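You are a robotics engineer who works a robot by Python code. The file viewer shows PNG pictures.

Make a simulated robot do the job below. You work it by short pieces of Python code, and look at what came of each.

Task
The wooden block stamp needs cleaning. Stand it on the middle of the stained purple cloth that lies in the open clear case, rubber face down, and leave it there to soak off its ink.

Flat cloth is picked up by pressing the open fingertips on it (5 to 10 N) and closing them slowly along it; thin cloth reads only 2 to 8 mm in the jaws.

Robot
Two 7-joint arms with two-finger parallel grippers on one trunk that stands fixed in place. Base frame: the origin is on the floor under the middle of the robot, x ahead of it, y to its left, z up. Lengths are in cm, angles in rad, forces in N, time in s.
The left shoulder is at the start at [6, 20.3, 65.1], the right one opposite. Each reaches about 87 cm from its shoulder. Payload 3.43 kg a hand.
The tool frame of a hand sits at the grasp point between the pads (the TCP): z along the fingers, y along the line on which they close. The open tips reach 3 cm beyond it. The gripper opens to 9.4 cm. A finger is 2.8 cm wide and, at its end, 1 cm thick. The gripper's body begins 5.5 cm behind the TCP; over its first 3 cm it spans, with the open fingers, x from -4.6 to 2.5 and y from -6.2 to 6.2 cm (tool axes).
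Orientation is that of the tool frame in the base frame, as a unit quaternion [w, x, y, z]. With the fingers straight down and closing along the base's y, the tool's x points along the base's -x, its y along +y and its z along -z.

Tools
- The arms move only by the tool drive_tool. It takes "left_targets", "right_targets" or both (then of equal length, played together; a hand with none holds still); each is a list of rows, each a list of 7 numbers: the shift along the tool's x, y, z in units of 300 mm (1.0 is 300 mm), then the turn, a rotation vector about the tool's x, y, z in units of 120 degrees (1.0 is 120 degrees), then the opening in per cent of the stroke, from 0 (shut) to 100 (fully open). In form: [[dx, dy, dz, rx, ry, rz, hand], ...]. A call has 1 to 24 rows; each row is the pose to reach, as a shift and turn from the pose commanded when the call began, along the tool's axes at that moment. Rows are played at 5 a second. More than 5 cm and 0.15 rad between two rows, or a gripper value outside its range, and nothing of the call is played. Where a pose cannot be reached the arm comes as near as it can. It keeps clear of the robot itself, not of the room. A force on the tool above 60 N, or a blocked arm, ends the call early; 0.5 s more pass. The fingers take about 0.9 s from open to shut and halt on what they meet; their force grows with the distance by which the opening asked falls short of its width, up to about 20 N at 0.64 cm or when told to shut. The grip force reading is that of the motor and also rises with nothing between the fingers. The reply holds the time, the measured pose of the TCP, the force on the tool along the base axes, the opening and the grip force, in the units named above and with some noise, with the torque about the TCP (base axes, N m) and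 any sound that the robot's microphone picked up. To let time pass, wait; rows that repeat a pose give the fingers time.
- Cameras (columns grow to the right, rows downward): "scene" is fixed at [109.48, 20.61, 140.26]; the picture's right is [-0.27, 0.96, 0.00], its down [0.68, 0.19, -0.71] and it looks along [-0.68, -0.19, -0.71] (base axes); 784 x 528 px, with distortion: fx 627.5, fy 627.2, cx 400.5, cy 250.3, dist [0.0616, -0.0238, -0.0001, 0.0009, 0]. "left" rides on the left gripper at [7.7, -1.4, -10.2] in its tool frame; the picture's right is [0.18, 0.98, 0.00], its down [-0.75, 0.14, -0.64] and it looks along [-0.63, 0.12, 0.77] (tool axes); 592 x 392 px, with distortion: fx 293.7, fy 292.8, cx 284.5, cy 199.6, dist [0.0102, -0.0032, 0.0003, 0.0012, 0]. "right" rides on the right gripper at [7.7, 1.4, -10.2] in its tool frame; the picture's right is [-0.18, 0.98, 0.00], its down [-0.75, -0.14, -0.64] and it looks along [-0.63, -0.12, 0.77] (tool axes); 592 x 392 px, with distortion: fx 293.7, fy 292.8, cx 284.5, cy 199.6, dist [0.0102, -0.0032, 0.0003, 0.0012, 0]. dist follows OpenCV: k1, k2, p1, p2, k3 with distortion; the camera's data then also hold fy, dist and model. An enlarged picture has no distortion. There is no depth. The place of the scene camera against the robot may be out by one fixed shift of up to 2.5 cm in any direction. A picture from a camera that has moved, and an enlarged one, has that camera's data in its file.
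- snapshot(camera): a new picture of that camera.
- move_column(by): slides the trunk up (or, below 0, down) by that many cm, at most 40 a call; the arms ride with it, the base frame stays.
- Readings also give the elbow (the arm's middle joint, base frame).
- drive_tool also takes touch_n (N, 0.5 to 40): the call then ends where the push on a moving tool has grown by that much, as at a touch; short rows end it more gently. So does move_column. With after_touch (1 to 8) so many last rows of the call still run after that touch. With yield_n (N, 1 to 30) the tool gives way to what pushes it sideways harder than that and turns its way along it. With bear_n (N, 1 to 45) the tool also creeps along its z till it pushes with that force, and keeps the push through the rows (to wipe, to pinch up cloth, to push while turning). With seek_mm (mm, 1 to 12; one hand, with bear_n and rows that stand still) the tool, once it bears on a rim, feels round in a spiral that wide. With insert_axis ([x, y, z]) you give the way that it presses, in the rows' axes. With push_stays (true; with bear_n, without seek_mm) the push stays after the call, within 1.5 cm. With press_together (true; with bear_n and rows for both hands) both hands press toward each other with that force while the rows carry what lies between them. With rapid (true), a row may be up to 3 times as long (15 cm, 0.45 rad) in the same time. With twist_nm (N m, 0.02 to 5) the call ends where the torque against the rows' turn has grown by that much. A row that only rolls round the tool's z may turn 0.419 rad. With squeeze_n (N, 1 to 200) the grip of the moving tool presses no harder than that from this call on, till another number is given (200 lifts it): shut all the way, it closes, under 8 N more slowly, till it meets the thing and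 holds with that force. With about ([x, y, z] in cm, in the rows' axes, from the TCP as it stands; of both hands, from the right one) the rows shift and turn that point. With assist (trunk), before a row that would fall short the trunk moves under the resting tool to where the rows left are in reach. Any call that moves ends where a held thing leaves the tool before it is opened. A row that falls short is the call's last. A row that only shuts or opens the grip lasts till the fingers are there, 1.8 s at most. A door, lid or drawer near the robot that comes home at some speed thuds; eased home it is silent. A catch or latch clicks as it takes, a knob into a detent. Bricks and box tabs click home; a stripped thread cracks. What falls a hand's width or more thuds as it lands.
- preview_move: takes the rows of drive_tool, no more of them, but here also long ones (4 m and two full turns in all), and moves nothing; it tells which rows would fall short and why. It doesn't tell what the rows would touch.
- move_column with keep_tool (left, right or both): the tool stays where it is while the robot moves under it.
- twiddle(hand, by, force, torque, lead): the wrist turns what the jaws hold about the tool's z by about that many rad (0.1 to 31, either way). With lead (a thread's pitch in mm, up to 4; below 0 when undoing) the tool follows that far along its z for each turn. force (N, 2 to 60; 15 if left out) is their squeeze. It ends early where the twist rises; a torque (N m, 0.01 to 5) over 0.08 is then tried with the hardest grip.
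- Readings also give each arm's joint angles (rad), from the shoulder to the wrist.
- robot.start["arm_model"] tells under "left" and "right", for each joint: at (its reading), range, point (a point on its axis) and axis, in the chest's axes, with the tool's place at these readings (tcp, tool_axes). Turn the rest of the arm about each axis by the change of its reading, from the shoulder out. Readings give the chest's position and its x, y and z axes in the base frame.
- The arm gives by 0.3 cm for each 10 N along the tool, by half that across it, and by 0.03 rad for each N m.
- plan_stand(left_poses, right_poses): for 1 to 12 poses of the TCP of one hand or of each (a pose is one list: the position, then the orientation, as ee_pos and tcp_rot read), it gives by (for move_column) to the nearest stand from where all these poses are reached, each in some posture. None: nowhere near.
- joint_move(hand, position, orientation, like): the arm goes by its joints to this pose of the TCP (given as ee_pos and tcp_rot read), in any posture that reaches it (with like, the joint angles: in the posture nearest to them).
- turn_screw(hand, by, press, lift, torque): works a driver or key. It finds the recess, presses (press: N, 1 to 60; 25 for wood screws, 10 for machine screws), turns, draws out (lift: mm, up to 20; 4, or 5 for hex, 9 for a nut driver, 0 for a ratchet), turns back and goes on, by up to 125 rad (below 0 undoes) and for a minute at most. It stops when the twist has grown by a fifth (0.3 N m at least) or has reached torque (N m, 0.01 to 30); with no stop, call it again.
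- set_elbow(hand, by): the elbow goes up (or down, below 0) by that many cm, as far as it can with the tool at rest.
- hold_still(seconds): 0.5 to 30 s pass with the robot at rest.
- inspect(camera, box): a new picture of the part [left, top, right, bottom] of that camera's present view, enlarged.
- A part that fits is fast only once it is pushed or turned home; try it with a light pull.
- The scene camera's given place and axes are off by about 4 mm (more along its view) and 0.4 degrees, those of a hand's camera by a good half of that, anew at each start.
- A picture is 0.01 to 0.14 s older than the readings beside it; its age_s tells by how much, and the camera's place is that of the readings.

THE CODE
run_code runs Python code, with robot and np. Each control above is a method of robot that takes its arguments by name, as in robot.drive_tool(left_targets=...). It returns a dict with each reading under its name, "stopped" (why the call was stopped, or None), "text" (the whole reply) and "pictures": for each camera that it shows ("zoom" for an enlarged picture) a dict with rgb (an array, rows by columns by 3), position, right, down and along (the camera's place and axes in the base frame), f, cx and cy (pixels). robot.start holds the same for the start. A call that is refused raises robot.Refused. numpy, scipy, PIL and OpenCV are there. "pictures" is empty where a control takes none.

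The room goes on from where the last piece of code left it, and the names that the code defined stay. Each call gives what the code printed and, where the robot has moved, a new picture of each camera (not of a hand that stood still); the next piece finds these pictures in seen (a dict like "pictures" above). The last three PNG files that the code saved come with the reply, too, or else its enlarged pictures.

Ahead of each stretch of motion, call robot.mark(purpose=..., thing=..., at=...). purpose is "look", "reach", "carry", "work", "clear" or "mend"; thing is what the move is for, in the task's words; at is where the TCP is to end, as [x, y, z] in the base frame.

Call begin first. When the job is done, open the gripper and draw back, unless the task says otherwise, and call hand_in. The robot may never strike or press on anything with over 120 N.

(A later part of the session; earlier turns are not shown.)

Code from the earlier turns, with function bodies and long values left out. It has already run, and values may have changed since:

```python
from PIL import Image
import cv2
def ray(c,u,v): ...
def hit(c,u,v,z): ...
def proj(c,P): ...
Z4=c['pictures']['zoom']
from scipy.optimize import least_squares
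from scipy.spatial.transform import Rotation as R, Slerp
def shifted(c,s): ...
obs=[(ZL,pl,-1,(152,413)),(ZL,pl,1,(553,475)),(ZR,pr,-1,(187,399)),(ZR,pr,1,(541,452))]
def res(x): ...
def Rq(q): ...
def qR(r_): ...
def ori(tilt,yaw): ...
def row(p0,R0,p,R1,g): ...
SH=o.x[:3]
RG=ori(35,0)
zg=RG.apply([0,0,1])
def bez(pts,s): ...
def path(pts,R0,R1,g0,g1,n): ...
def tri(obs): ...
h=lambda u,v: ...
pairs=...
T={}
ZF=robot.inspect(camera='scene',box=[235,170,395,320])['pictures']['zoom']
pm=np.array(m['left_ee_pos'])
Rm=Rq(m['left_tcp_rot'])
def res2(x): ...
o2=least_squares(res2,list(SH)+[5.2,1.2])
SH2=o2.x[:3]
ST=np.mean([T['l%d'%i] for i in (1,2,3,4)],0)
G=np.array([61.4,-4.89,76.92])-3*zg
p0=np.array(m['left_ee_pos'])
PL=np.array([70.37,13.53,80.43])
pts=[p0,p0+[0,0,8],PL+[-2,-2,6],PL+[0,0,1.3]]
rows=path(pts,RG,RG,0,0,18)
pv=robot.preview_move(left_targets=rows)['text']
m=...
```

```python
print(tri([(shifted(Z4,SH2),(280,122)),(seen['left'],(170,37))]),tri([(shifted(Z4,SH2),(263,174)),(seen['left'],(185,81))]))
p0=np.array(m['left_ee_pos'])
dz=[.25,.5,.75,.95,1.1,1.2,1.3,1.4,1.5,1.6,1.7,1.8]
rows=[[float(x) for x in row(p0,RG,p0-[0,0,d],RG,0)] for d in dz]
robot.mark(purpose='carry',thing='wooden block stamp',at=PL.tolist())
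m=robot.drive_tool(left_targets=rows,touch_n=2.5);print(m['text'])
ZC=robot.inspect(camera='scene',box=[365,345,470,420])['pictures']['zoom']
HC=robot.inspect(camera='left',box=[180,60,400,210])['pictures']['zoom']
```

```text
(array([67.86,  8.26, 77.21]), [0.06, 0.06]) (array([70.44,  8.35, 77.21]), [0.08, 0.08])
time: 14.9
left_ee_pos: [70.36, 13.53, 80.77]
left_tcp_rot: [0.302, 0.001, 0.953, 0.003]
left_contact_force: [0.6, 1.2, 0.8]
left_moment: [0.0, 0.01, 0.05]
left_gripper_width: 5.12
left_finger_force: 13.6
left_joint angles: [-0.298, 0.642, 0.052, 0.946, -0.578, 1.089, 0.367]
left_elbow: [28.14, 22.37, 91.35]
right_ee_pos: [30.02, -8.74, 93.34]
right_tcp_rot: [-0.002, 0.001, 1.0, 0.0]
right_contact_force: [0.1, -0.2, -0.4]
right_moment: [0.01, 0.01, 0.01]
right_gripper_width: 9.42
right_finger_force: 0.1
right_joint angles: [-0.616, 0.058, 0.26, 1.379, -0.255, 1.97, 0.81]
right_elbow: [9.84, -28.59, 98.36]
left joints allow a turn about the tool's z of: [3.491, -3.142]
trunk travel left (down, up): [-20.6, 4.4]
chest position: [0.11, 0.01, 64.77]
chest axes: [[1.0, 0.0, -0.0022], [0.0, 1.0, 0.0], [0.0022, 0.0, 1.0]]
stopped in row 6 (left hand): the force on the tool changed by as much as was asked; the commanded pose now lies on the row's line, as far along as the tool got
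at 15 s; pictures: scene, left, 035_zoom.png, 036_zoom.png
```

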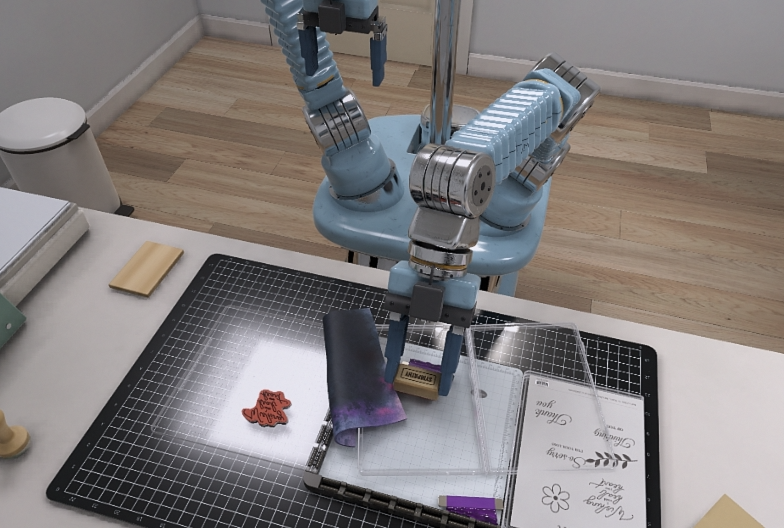

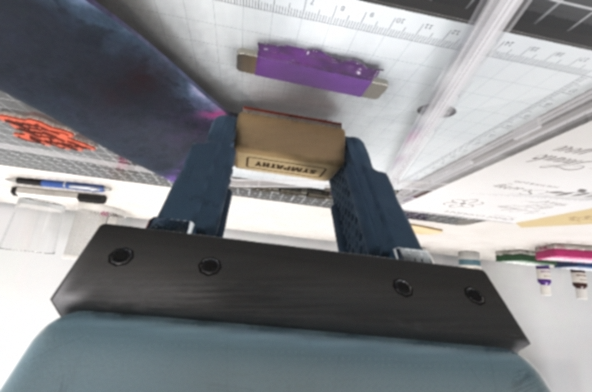

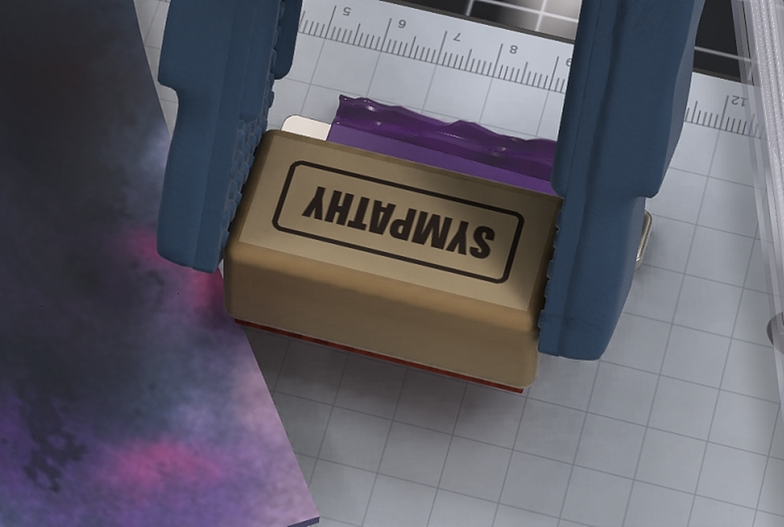

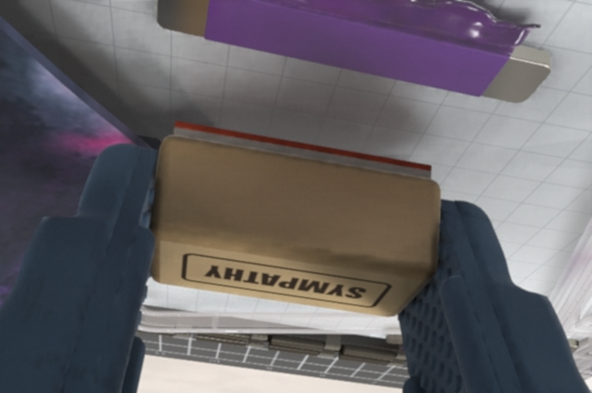

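```python
m=robot.hold_still(seconds=1.0);print(m['text'])
A1=robot.inspect(camera='scene',box=[270,295,500,480])['pictures']['zoom']
A2=robot.inspect(camera='scene',box=[310,385,430,465])['pictures']['zoom']
A3=robot.inspect(camera='left',box=[0,0,300,200])['pictures']['zoom']
```

```text
time: 16.2
left_ee_pos: [70.37, 13.53, 80.76]
left_tcp_rot: [0.301, 0.002, 0.953, 0.003]
left_contact_force: [-0.3, -0.5, 0.2]
left_mean force: [0.05, 0.11, 0.32]
left_moment: [-0.01, 0.01, 0.0]
left_gripper_width: 5.12
left_finger_force: 13.8
left_joint angles: [-0.298, 0.642, 0.052, 0.948, -0.578, 1.089, 0.367]
left_elbow: [28.14, 22.37, 91.35]
right_ee_pos: [30.02, -8.74, 93.35]
right_tcp_rot: [-0.001, 0.001, 1.0, 0.0]
right_contact_force: [0.0, -0.7, 0.5]
right_mean force: [0.1, -0.04, -0.23]
right_moment: [-0.05, -0.03, 0.02]
right_gripper_width: 9.42
right_finger_force: 0.1
right_joint angles: [-0.616, 0.058, 0.26, 1.379, -0.255, 1.97, 0.81]
right_elbow: [9.84, -28.59, 98.36]
trunk travel left (down, up): [-20.6, 4.4]
chest position: [0.11, 0.01, 64.78]
chest axes: [[1.0, 0.0, -0.0022], [0.0, 1.0, 0.0], [0.0022, 0.0, 1.0]]
at 16 s; pictures: scene, 039_zoom.png, 040_zoom.png, 041_zoom.png
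```

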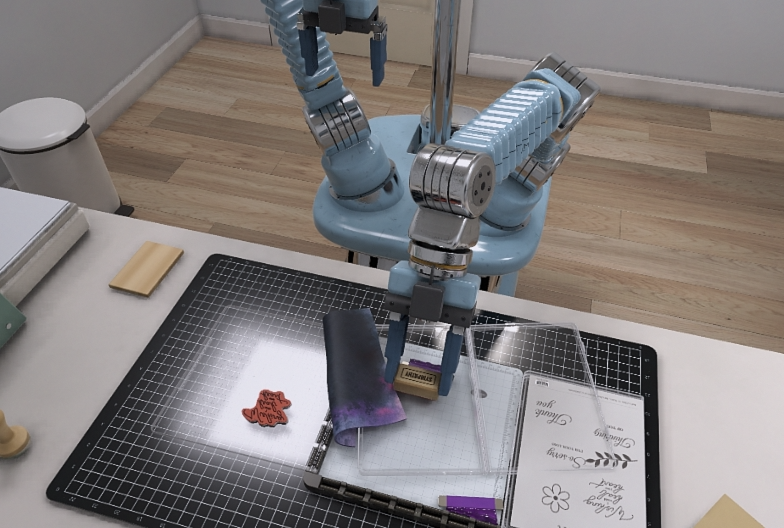

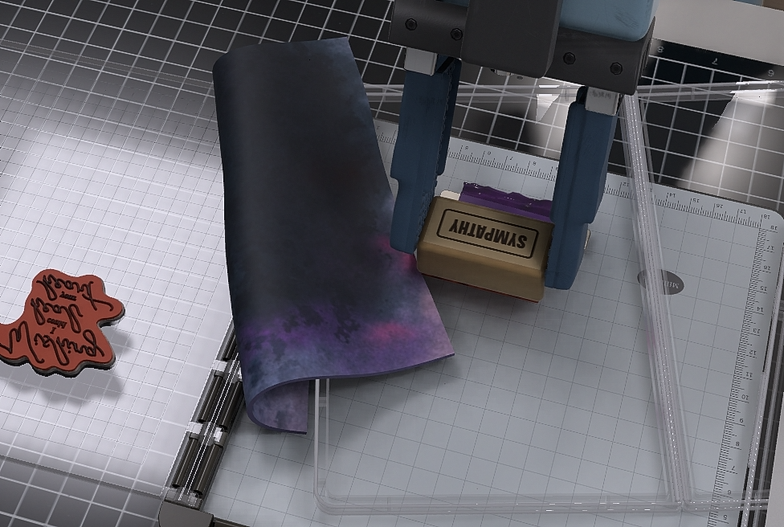

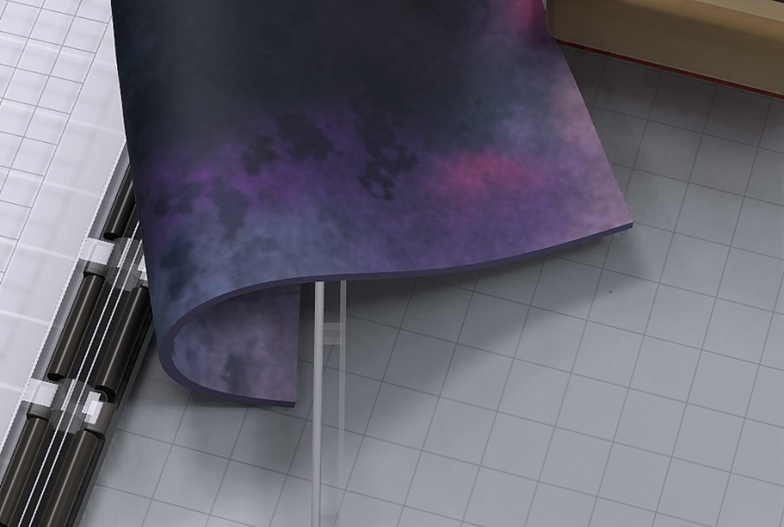

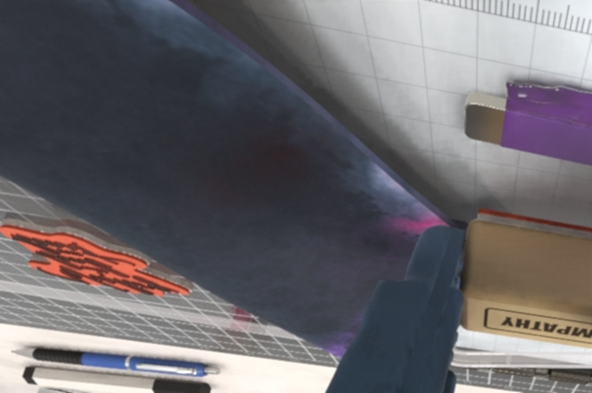

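```python
Sx=lambda c: shifted(c,SH2)
TOUCH=np.array(m['left_ee_pos'])
for u in [(172,0),(260,62),(330,122),(400,185)]:
    best=min((tri([(Sx(A1),np.array(a)*(1-t)+np.array(b)*t),(A3,u)]) for a,b in [((348,38),(372,120)),((372,120),(392,200)),((392,200),(420,270))] for t in np.linspace(0,1,40)),key=lambda r:r[1][0])
    print(u,best)
for n,u,z in [('A',(348,38),78.3),('loopnear',(213,62),77.5),('B',(454,354),77.2),('C',(306,433),76.5),('loopfar',(246,400),77.5)]: print(n,hit(Sx(A1),*u,z))
p0=TOUCH;WAIT=np.array([62,33,87.])
rows=path([p0,p0+[0,0,7],WAIT+[2,-8,0],WAIT],RG,RG,0,0,14)
pv=robot.preview_move(left_targets=rows)['text'];print(pv)
if 'every row' in pv:
    robot.mark(purpose='mend',thing='wooden block stamp, held clear of the purple cloth',at=WAIT.tolist())
    m=robot.drive_tool(left_targets=rows);print(m['stopped'],m['left_ee_pos'],m['left_gripper_width'])
    B1=robot.inspect(camera='scene',box=[270,295,500,480])['pictures']['zoom']
    B2=robot.inspect(camera='scene',box=[305,290,410,360])['pictures']['zoom']
```

```text
(172, 0) (array([65.6 ,  6.85, 77.63]), [0.01, 0.01])
(260, 62) (array([66.85,  7.6 , 77.32]), [0.01, 0.01])
(330, 122) (array([68.27,  8.39, 77.18]), [0.0, 0.0])
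(400, 185) (array([70.13,  9.51, 77.11]), [0.01, 0.01])
A [62.71  5.06 78.3 ]
loopnear [64.97 -0.44 77.5 ]
B [75.69 13.39 77.2 ]
C [79.98  8.81 76.5 ]
loopfar [79.8   6.44 77.5 ]
every row is in reach
None [62.1, 32.9, 86.95] 5.12
at 20 s; pictures: scene, left, 045_zoom.png, 046_zoom.png
```

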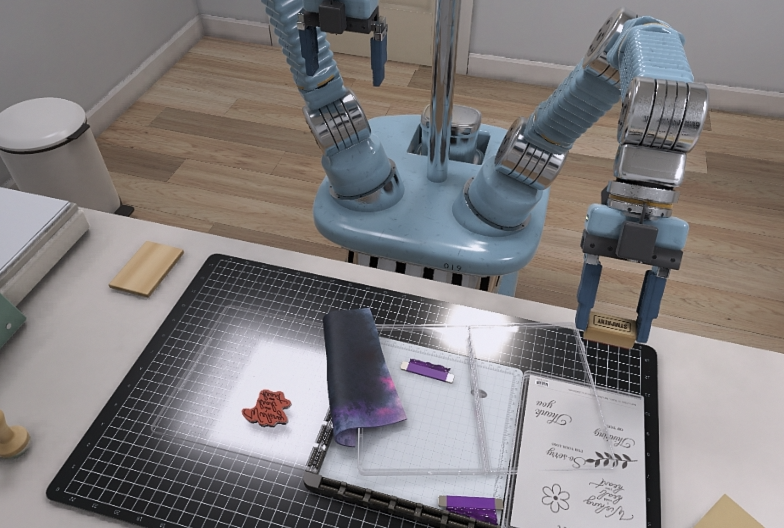

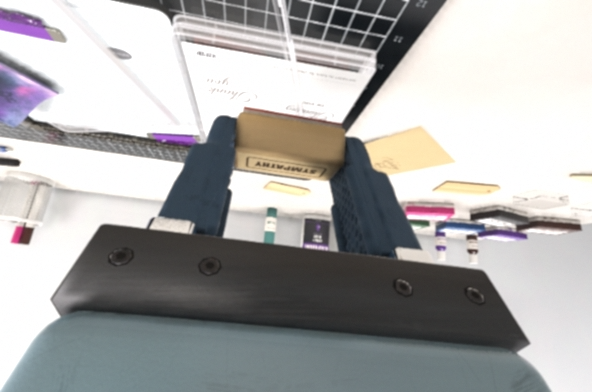

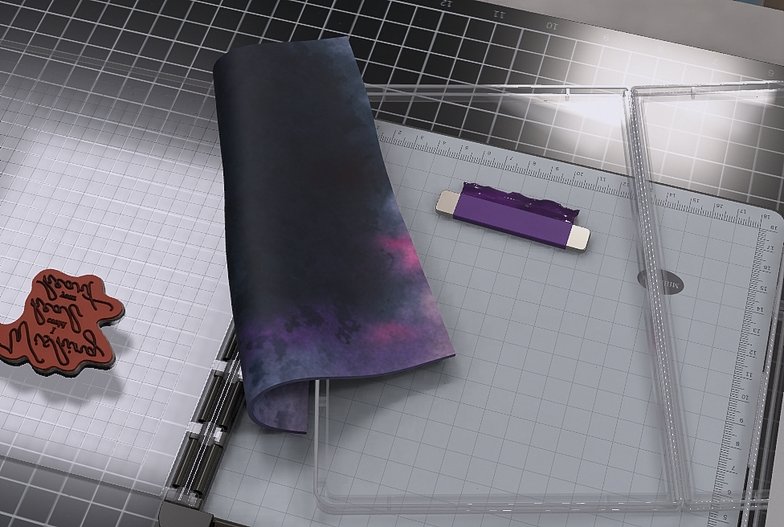

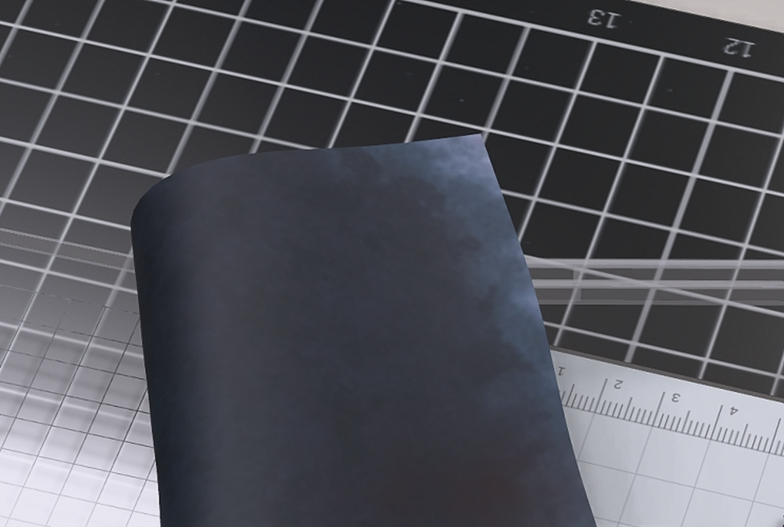

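```python
def oriR(e,psi):
    e,psi=np.radians([e,psi])
    z=np.array([np.cos(e)*np.cos(psi),np.cos(e)*np.sin(psi),-np.sin(e)]);x=np.array([-np.sin(psi),np.cos(psi),0])
    return R.from_matrix(np.column_stack([x,np.cross(z,x),z]))
def tcp(tip,Rt): return np.array(tip,float)-Rt.apply([0,0,3])
pr=np.array(m['right_ee_pos']);Rr=Rq(m['right_tcp_rot'])
Ra=oriR(25,31)
PRER=tcp([60.6,-1.3,81.3],Ra)
rows=path([pr,[45,-8,93],PRER],Rr,Ra,100,32,18)
print(np.abs(np.linalg.norm(np.diff(np.array(rows)[:,3:6],axis=0),axis=1)).max()*2.094)
print(robot.preview_move(right_targets=rows)['text'])
seq=[([60.6,-1.3,81.3],Ra),([66.2,2.2,78.2],Ra),([70,6,92],oriR(45,25)),([74,14,92],oriR(45,17)),([65.5,11.5,78.5],oriR(30,17))]
print(robot.preview_move(right_targets=rows+[row(pr,Rr,tcp(t,q),q,30) for t,q in seq])['text'])
print(m['left_elbow'])
C1=robot.inspect(camera='scene',box=[340,310,500,490])['pictures']['zoom']
L1=robot.inspect(camera='left',box=[0,0,210,150])['pictures']['zoom']
```

```text
0.12391433948737549
every row is in reach
right hand would fall short: row 21, 22, 23 (row 21: the arm is stretched; short by 1.5 cm and 0.035 rad; another posture of the arm reaches the last pose; with assist the robot looks for a place from which the rows are in reach)
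[19.57, 31.06, 95.02]
at 20 s; pictures: scene, 050_zoom.png, 051_zoom.png
```

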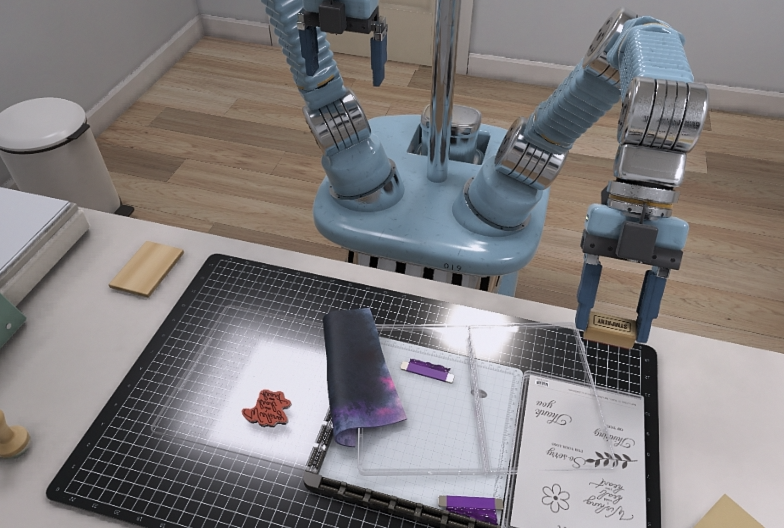

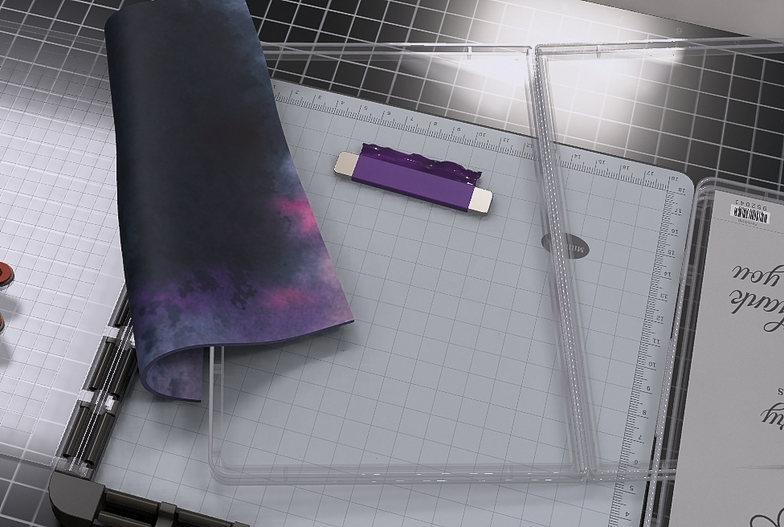

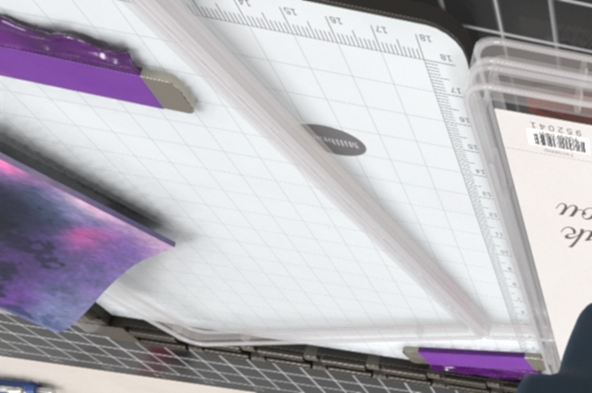

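```python
print('B',tri([(Sx(C1),(353,320)),(L1,(174,246))]))
seq=[([66.2,2.2,78.2],Ra),([68,5,92],oriR(20,25)),([75,14.5,91],oriR(20,17)),([70,13,85],oriR(25,17)),([65.5,11.5,78.5],oriR(30,17))]
pv=robot.preview_move(right_targets=rows+[row(pr,Rr,tcp(t,q),q,30) for t,q in seq])['text'];print(pv)
if 'every row' in pv:
    robot.mark(purpose='mend',thing='purple cloth',at=tcp([66.2,2.2,78.2],Ra).tolist())
    m=robot.drive_tool(right_targets=rows);print(m['text'])
    D1=robot.inspect(camera='right',box=[170,0,470,200])['pictures']['zoom']
    D2=robot.inspect(camera='scene',box=[280,240,430,360])['pictures']['zoom']
```

```text
B (array([75.58, 13.43, 76.93]), [0.07, 0.07])
every row is in reach
time: 24.8
left_ee_pos: [62.1, 32.9, 86.96]
left_tcp_rot: [0.301, 0.002, 0.953, 0.002]
left_contact_force: [0.4, -0.2, 0.4]
left_moment: [-0.02, -0.03, 0.0]
left_gripper_width: 5.12
left_finger_force: 13.2
left_joint angles: [0.005, 0.297, 0.061, 1.103, -0.37, 1.134, -0.017]
left_elbow: [19.51, 30.83, 95.14]
right_ee_pos: [58.3, -2.79, 82.78]
right_tcp_rot: [0.264, 0.413, 0.735, 0.469]
right_contact_force: [-0.5, 0.0, -0.2]
right_moment: [-0.02, 0.02, -0.03]
right_gripper_width: 3.05
right_finger_force: 0.1
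right_joint angles: [-0.494, 0.18, -0.077, 1.852, -0.262, 0.133, 1.51]
right_elbow: [14.53, -27.55, 97.66]
right joints allow a turn about the tool's z of: [2.793, -5.411]
trunk travel left (down, up): [-20.6, 4.4]
chest position: [0.12, 0.04, 64.78]
chest axes: [[1.0, 0.0, -0.0023], [0.0, 1.0, -0.0005], [0.0023, 0.0005, 1.0]]
at 25 s; pictures: scene, right, 055_zoom.png, 056_zoom.png
```

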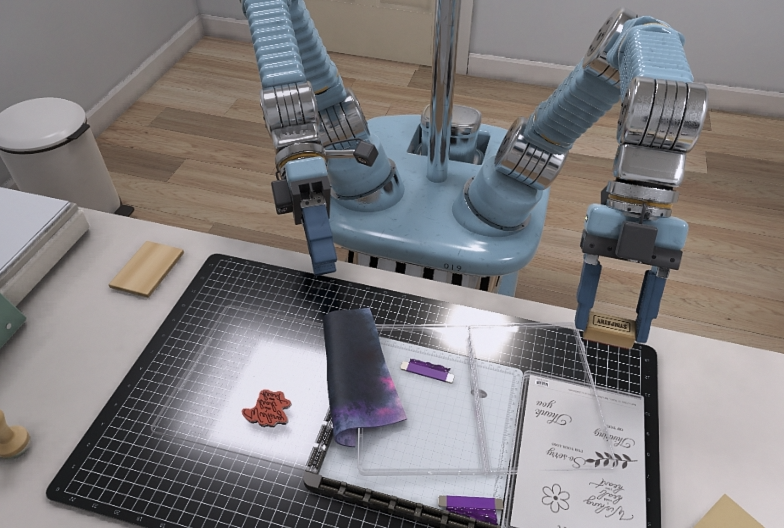

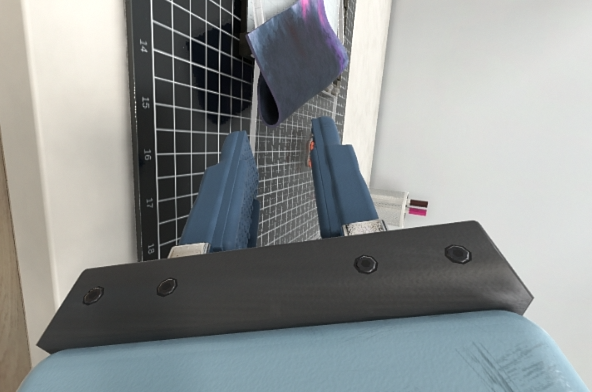

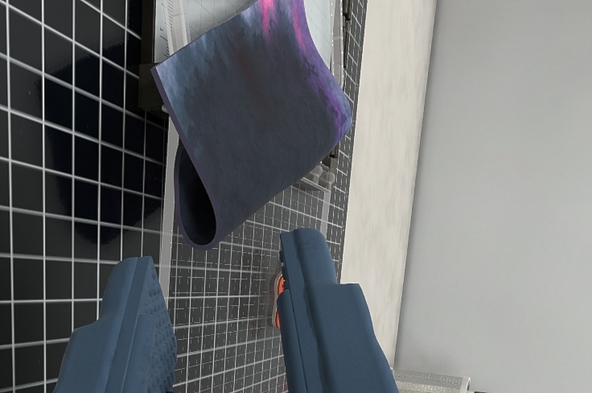

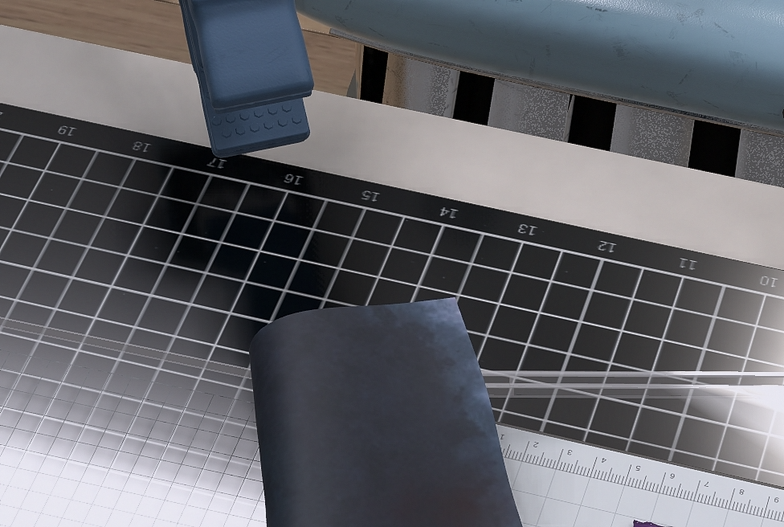

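```python
E1=robot.inspect(camera='right',box=[185,15,360,131])['pictures']['zoom']
Image.fromarray(cv2.resize(E1['rgb'],None,fx=2,fy=2,interpolation=cv2.INTER_CUBIC)).save('e1.png')
g=(255*(E1['rgb']/255.)**0.55).astype(np.uint8)
Image.fromarray(np.rot90(cv2.resize(g[:,130:420],None,fx=3,fy=3,interpolation=cv2.INTER_CUBIC))).save('e1r.png')
print('A',tri([(Sx(D2),(456,298)),(D1,(157,65))]))
pm=np.array(m['right_ee_pos']);Rm=Rq(m['right_tcp_rot'])
for s in (-1,1):
    for x in (-1.35,1.35): P=pm+Rm.apply([x,s*1.52,3]);print(s,x,P,proj(Sx(D2),P),proj(D1,P))
```

```text
A (array([62.41,  4.92, 77.99]), [0.03, 0.03])
-1 -1.35 [60.78 -2.86 80.14] [214.35 153.56] [179.36 339.67]
-1 1.35 [59.38 -0.56 80.14] [305.57 135.18] [153.7  252.26]
1 -1.35 [61.87 -2.2  82.9 ] [213.02 119.3 ] [287.43 322.76]
1 1.35 [60.47  0.11 82.9 ] [307.55 100.49] [274.16 231.03]
at 25 s; pictures: e1.png, e1r.png
```

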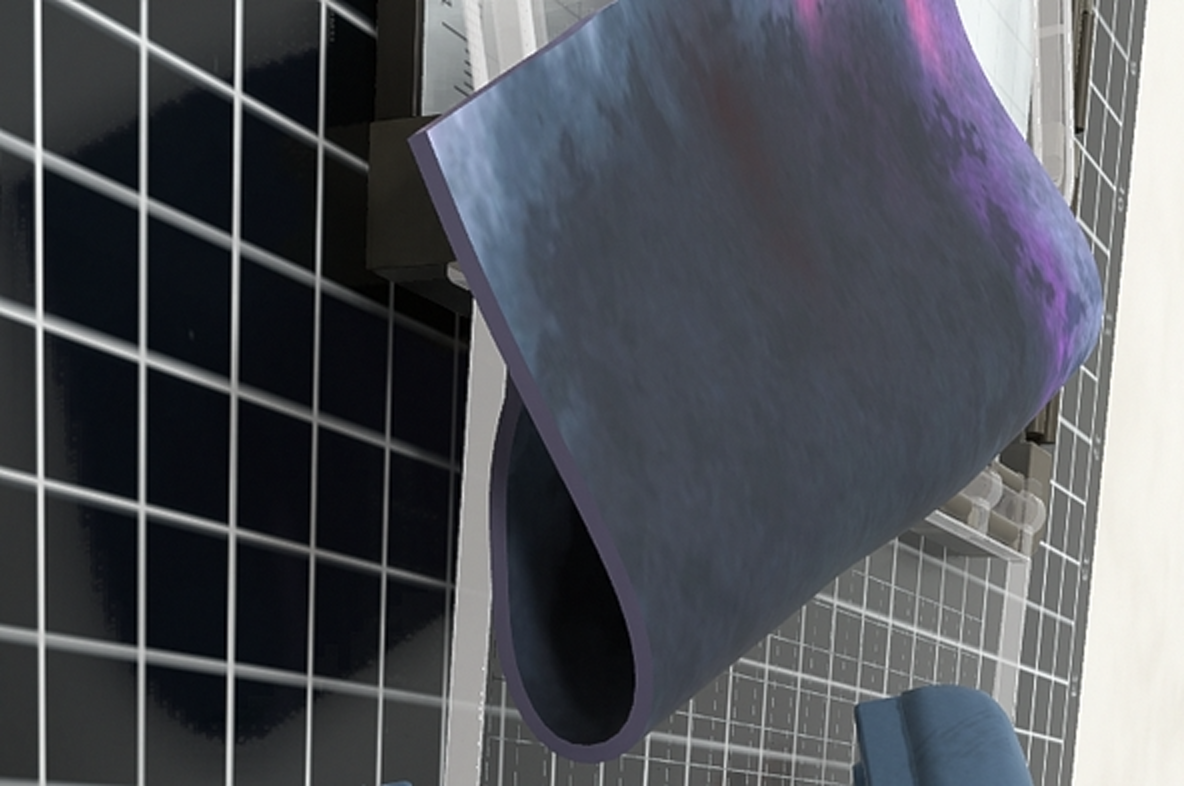

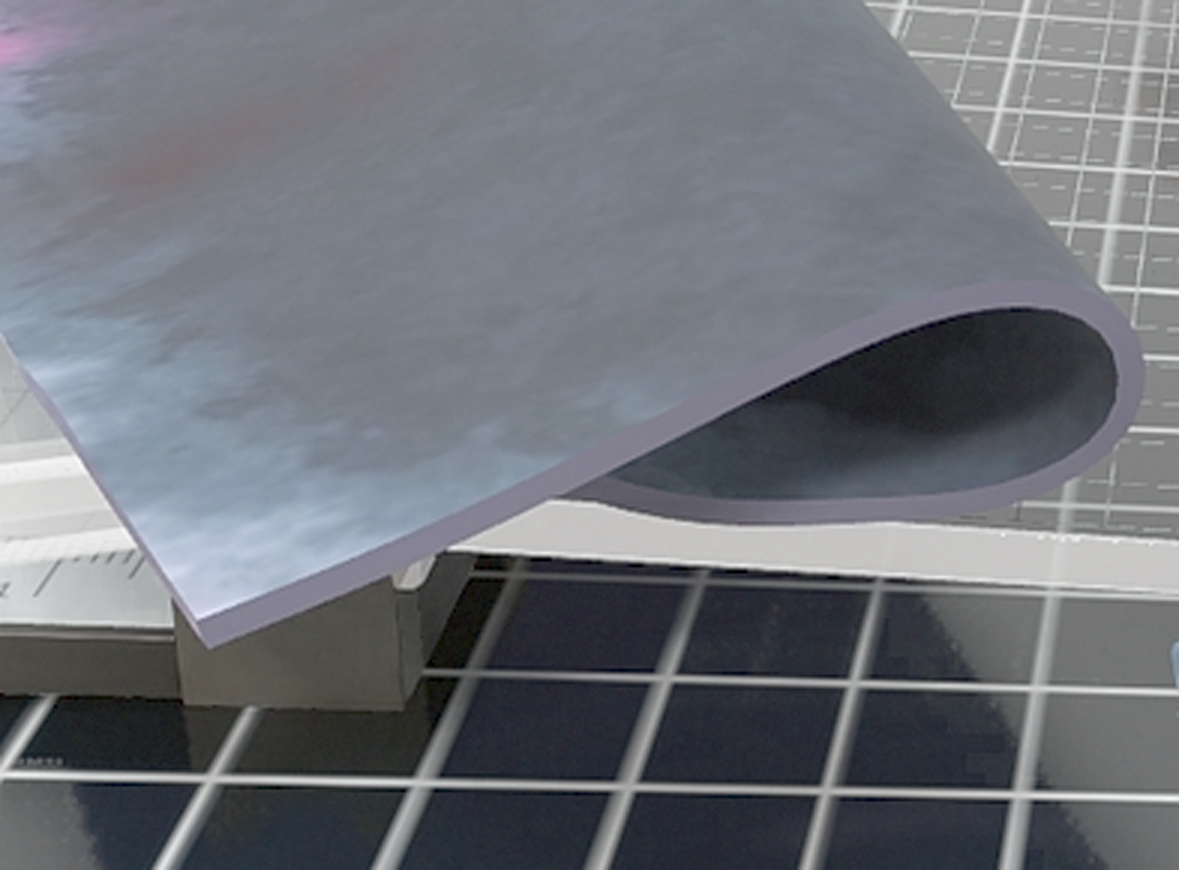

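```python
edgeS=[(481,134),(420,141),(360,147),(300,151),(250,154),(215,160),(180,171),(150,189),(135,208),(131,225)]
def on_curve(c,poly,c2,u):
    return min((tri([(c,np.array(a)*(1-t)+np.array(b)*t),(c2,u)]) for a,b in zip(poly,poly[1:]) for t in np.linspace(0,1,20)),key=lambda r:r[1][0])
edgeH=[h(*u) for u in [(427,131),(473,240),(515,330),(565,430),(605,520),(635,590),(650,650),(651,700),(635,745),(600,763)]]
E=[]
for u in edgeS:
    X,e=on_curve(E1,edgeH,Sx(B2),u);E.append(X);print(u,X,e,round(float(np.sum(np.linalg.norm(np.diff(np.array(E),axis=0),axis=1))),2))
# lower layer: in the vertical plane of the edge
d=(E[5]-E[0])[:2];d/=np.linalg.norm(d);n=np.array([-d[1],d[0],0]);print('yaw',np.degrees(np.arctan2(n[1],n[0])))
for u in [(590,745),(540,720),(513,650),(508,560),(506,480),(522,405)]:
    p,dd=ray(E1,*h(*u));print(u,p+dd*((E[7]-p)@n)/(dd@n), hit(E1,*h(*u),77.3))
print('block',hit(E1,*h(367,268),75.63),hit(E1,*h(369,121),75.63))
for u in [(470,380),(450,700),(505,380),(485,700)]: print('lid',hit(E1,*h(*u),76.7),hit(E1,*h(*u),77))
```

```text
(481, 134) [62.38  4.87 77.97] [0.04, 0.04] 0.0
(420, 141) [62.94  4.02 78.16] [0.01, 0.01] 1.03
(360, 147) [63.54  3.17 78.43] [0.01, 0.01] 2.1
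(300, 151) [64.1   2.32 78.7 ] [0.0, 0.0] 3.16
(250, 154) [64.54  1.61 78.91] [0.0, 0.0] 4.02
(215, 160) [64.87  1.12 78.98] [0.0, 0.0] 4.62
(180, 171) [65.2   0.63 78.92] [0.0, 0.0] 5.21
(150, 189) [65.52  0.19 78.69] [0.0, 0.0] 5.8
(135, 208) [65.8   0.02 78.47] [0.0, 0.0] 6.2
(131, 225) [66.06  0.03 78.33] [0.0, 0.0] 6.49
yaw 33.55307623787826
(590, 745) [65.67 -0.03 78.  ] [66.92  0.02 77.3 ]
(540, 720) [65.52  0.19 77.47] [65.81  0.21 77.3 ]
(513, 650) [65.08  0.85 77.38] [65.21  0.86 77.3 ]
(508, 560) [64.55  1.65 77.6 ] [65.04  1.73 77.3 ]
(506, 480) [64.11  2.32 77.82] [64.94  2.48 77.3 ]
(522, 405) [63.72  2.9  78.2 ] [65.19  3.24 77.3 ]
block [64.82  4.53 75.63] [64.79  5.88 75.63]
lid [65.15  3.49 76.7 ] [64.68  3.38 77.  ]
lid [64.98  0.33 76.7 ] [64.52  0.3  77.  ]
lid [65.81  3.63 76.7 ] [65.33  3.52 77.  ]
lid [65.65  0.39 76.7 ] [65.18  0.36 77.  ]
at 25 s; pictures: none, as the robot has not moved
```

```python
nn=np.array([0.833,0.553,0]);dd=np.array([0.553,-0.833,0])
Rb=oriR(18,33.5)*R.from_euler('z',-8,degrees=True)
def lowtip(s,depth,z,Rt,op):
    F=np.array([62.38,4.87,0])+s*dd+depth*nn+[0,0,z]
    return F-Rt.apply([0,-op/2,3])
def state(m,hd='right'): return np.array(m[hd+'_ee_pos']),Rq(m[hd+'_tcp_rot'])
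ENT=lowtip(3.7,-0.9,78.15,Rb,2.0)
pm,Rm=state(m)
rows=path([pm,ENT-1.5*nn,ENT],Rm,Rb,32,21,9)
pv=robot.preview_move(right_targets=rows)['text'];print(pv,ENT,ENT+Rb.apply([2.5,-5.3,-5.5]))
if 'every row' in pv:
    robot.mark(purpose='mend',thing='purple cloth',at=lowtip(3.7,1.7,78.4,Rb,2.0).tolist())
    m=robot.drive_tool(right_targets=rows,touch_n=5);print(m['stopped'],m['right_ee_pos'],m['right_gripper_width'],m['right_joint angles'],(state(m)[1]*Rb.inv()).as_rotvec())
    E2=robot.inspect(camera='right',box=[190,50,365,166])['pictures']['zoom']
    D2=robot.inspect(camera='scene',box=[300,270,405,340])['pictures']['zoom']
    g=(255*(E2['rgb']/255.)**0.6).astype(np.uint8)
    Image.fromarray(np.rot90(cv2.resize(g,None,fx=2,fy=2,interpolation=cv2.INTER_CUBIC))).save('e2r.png')
    Image.fromarray(D2['rgb']).save('d2.png')
```

```text
every row is in reach [61.48  0.   80.02] [54.71 -2.39 76.4 ]
None [61.44, 0.06, 80.12] 2.17 [-0.394, 0.309, 0.009, 1.854, -0.337, -0.112, 1.414] [ 0.    0.   -0.01]
at 28 s; pictures: scene, right, e2r.png, d2.png
```

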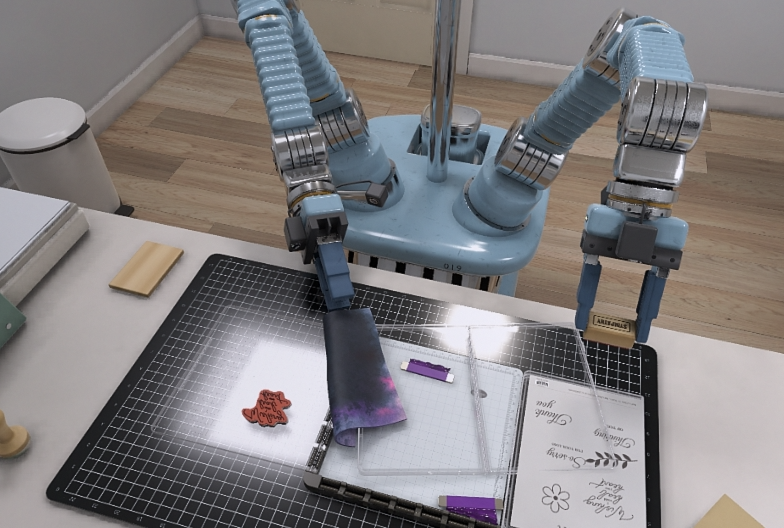

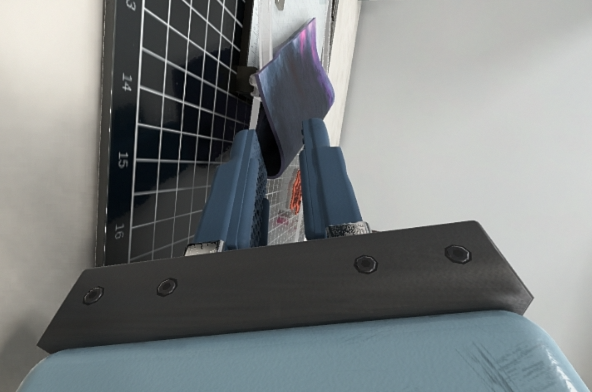

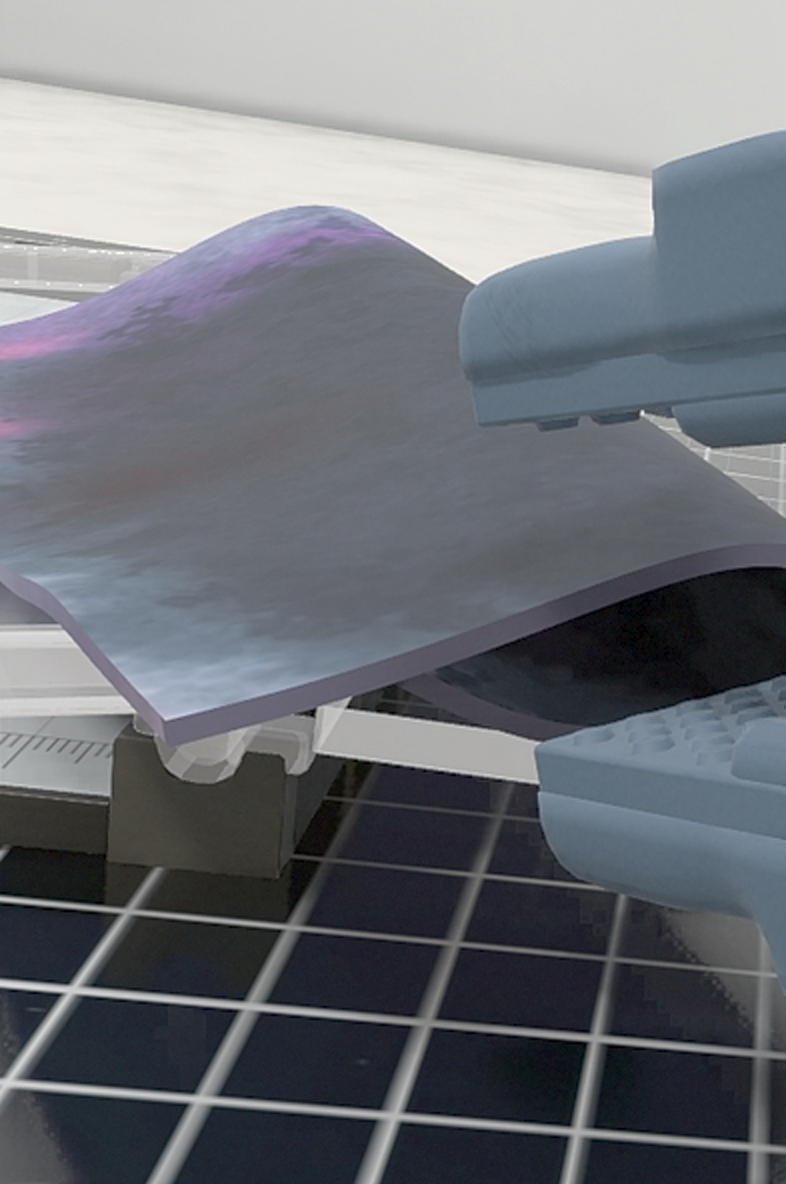

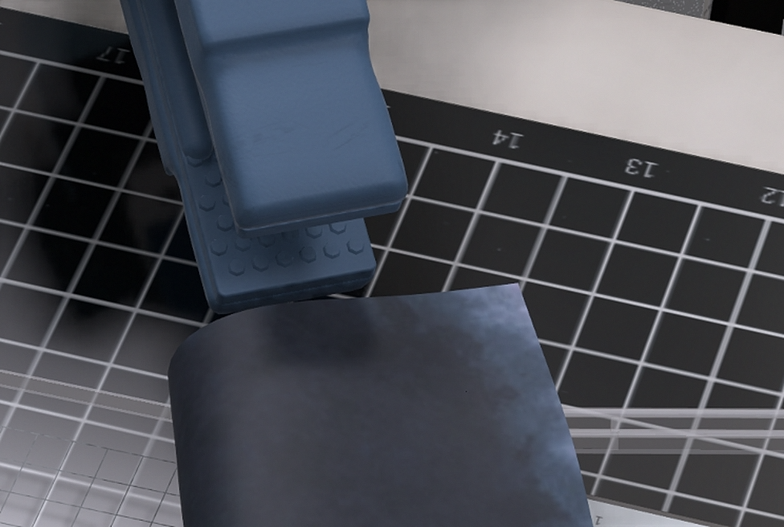

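```python
print(tri([(Sx(D2),(375,268)),(E2,h(441,535))]),tri([(Sx(D2),(518,284)),(E2,h(1183-720,165))]))
pm,Rm=state(m)
steps=[(0.4,-0.03),(0.9,-0.03),(1.3,0.03),(1.7,0.12),(2.1,0.22),(2.45,0.3),(2.7,0.35)]
rows=[[float(x) for x in row(pm,Rm,pm+a*nn+[0,0,b],Rm,21)] for a,b in steps]
m=robot.drive_tool(right_targets=rows,touch_n=3);print(m['stopped'],m['right_ee_pos'],m['right_contact_force'])
def look(boxh=[190,50,365,166],boxs=[290,280,440,380]):
    global EH,ES
    EH=robot.inspect(camera='right',box=boxh)['pictures']['zoom']
    ES=robot.inspect(camera='scene',box=boxs)['pictures']['zoom']
    g=(255*(EH['rgb']/255.)**0.7).astype(np.uint8)
    Image.fromarray(np.rot90(cv2.resize(g,None,fx=2,fy=2,interpolation=cv2.INTER_CUBIC))).save('eh.png')
    Image.fromarray(ES['rgb']).save('es.png')
hr=lambda u,v:h(1183-v,u)
look()
```

```text
(array([62.69,  2.51, 77.95]), [0.05, 0.05]) (array([62.36,  4.95, 77.95]), [0.06, 0.06])
None [63.62, 1.6, 80.44] [0.2, 0.0, 0.7]
at 29 s; pictures: scene, right, eh.png, es.png
```

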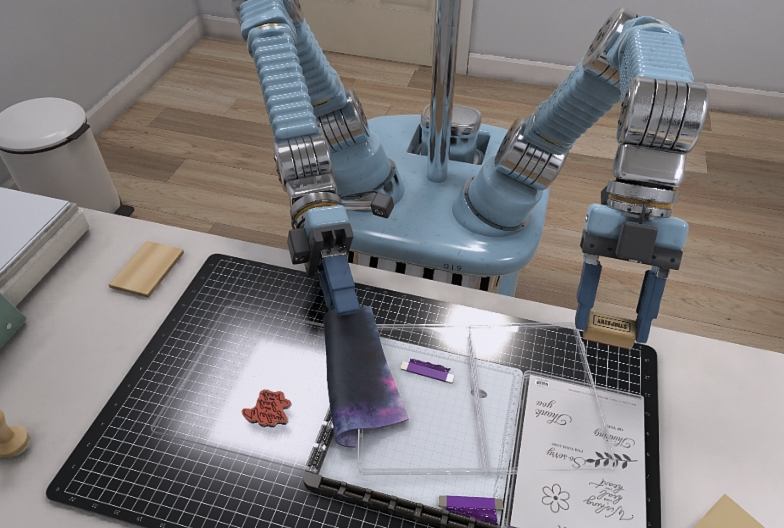

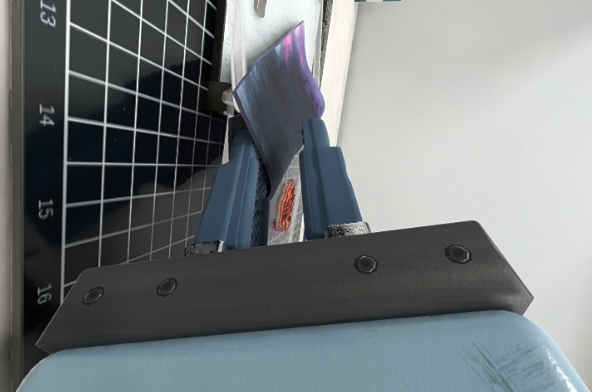

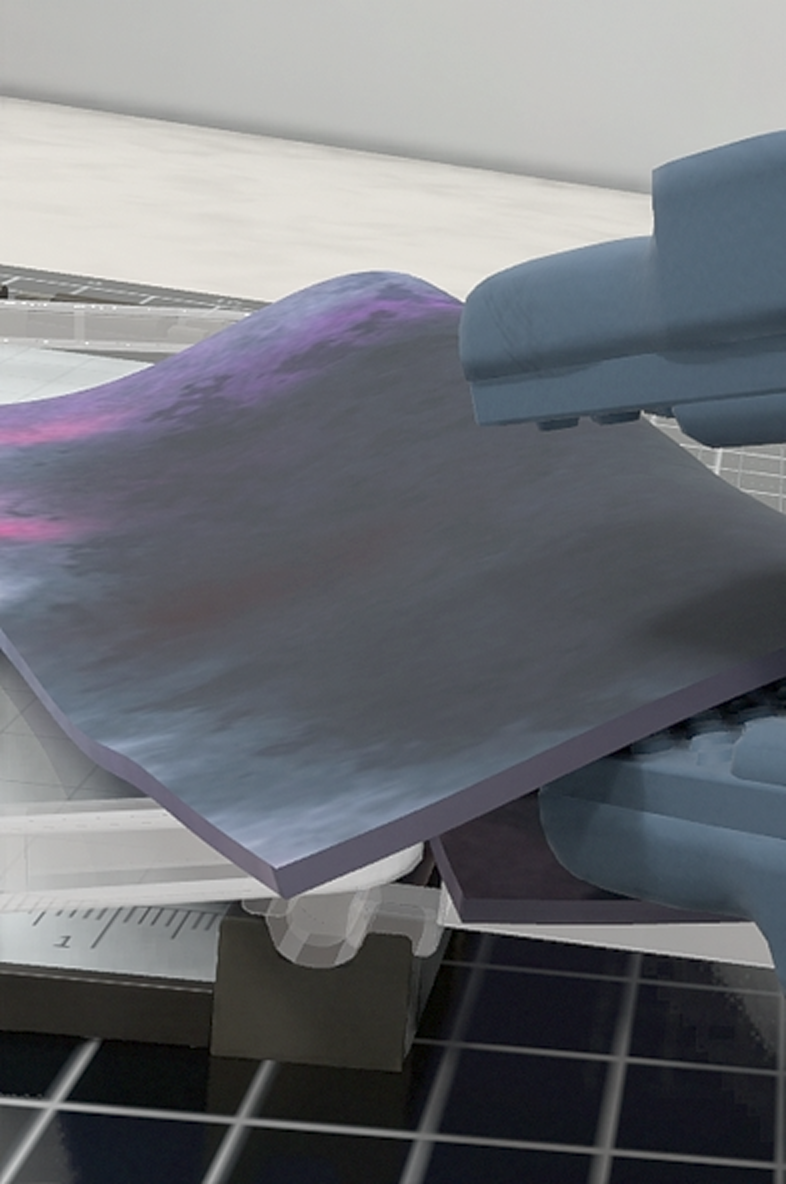

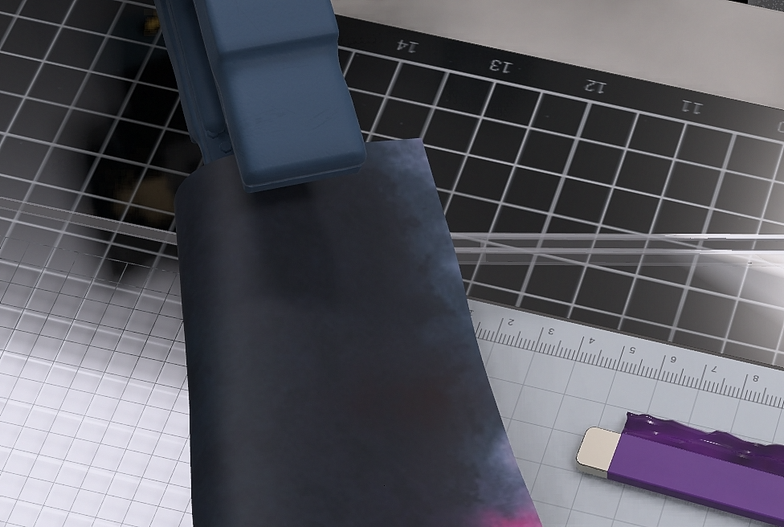

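```python
pm,Rm=state(m)
rows=[[float(x) for x in row(pm,Rm,pm+a*nn+[0,0,b],Rm,g)] for a,b,g in [(0.2,0.05,16),(0.3,0.1,10),(0.3,0.1,0),(0.3,0.1,0)]]
m=robot.drive_tool(right_targets=rows,squeeze_n=8);print(m['stopped'],m['right_ee_pos'],m['right_contact_force'],m['right_gripper_width'],m['right_finger_force'],m['left_finger_force'])
look(boxs=[270,280,500,480])
```

```text
None [63.82, 1.65, 80.45] [-0.3, 0.7, -0.4] 0.23 7.8 13.4
at 31 s; pictures: scene, right, eh.png, es.png
```

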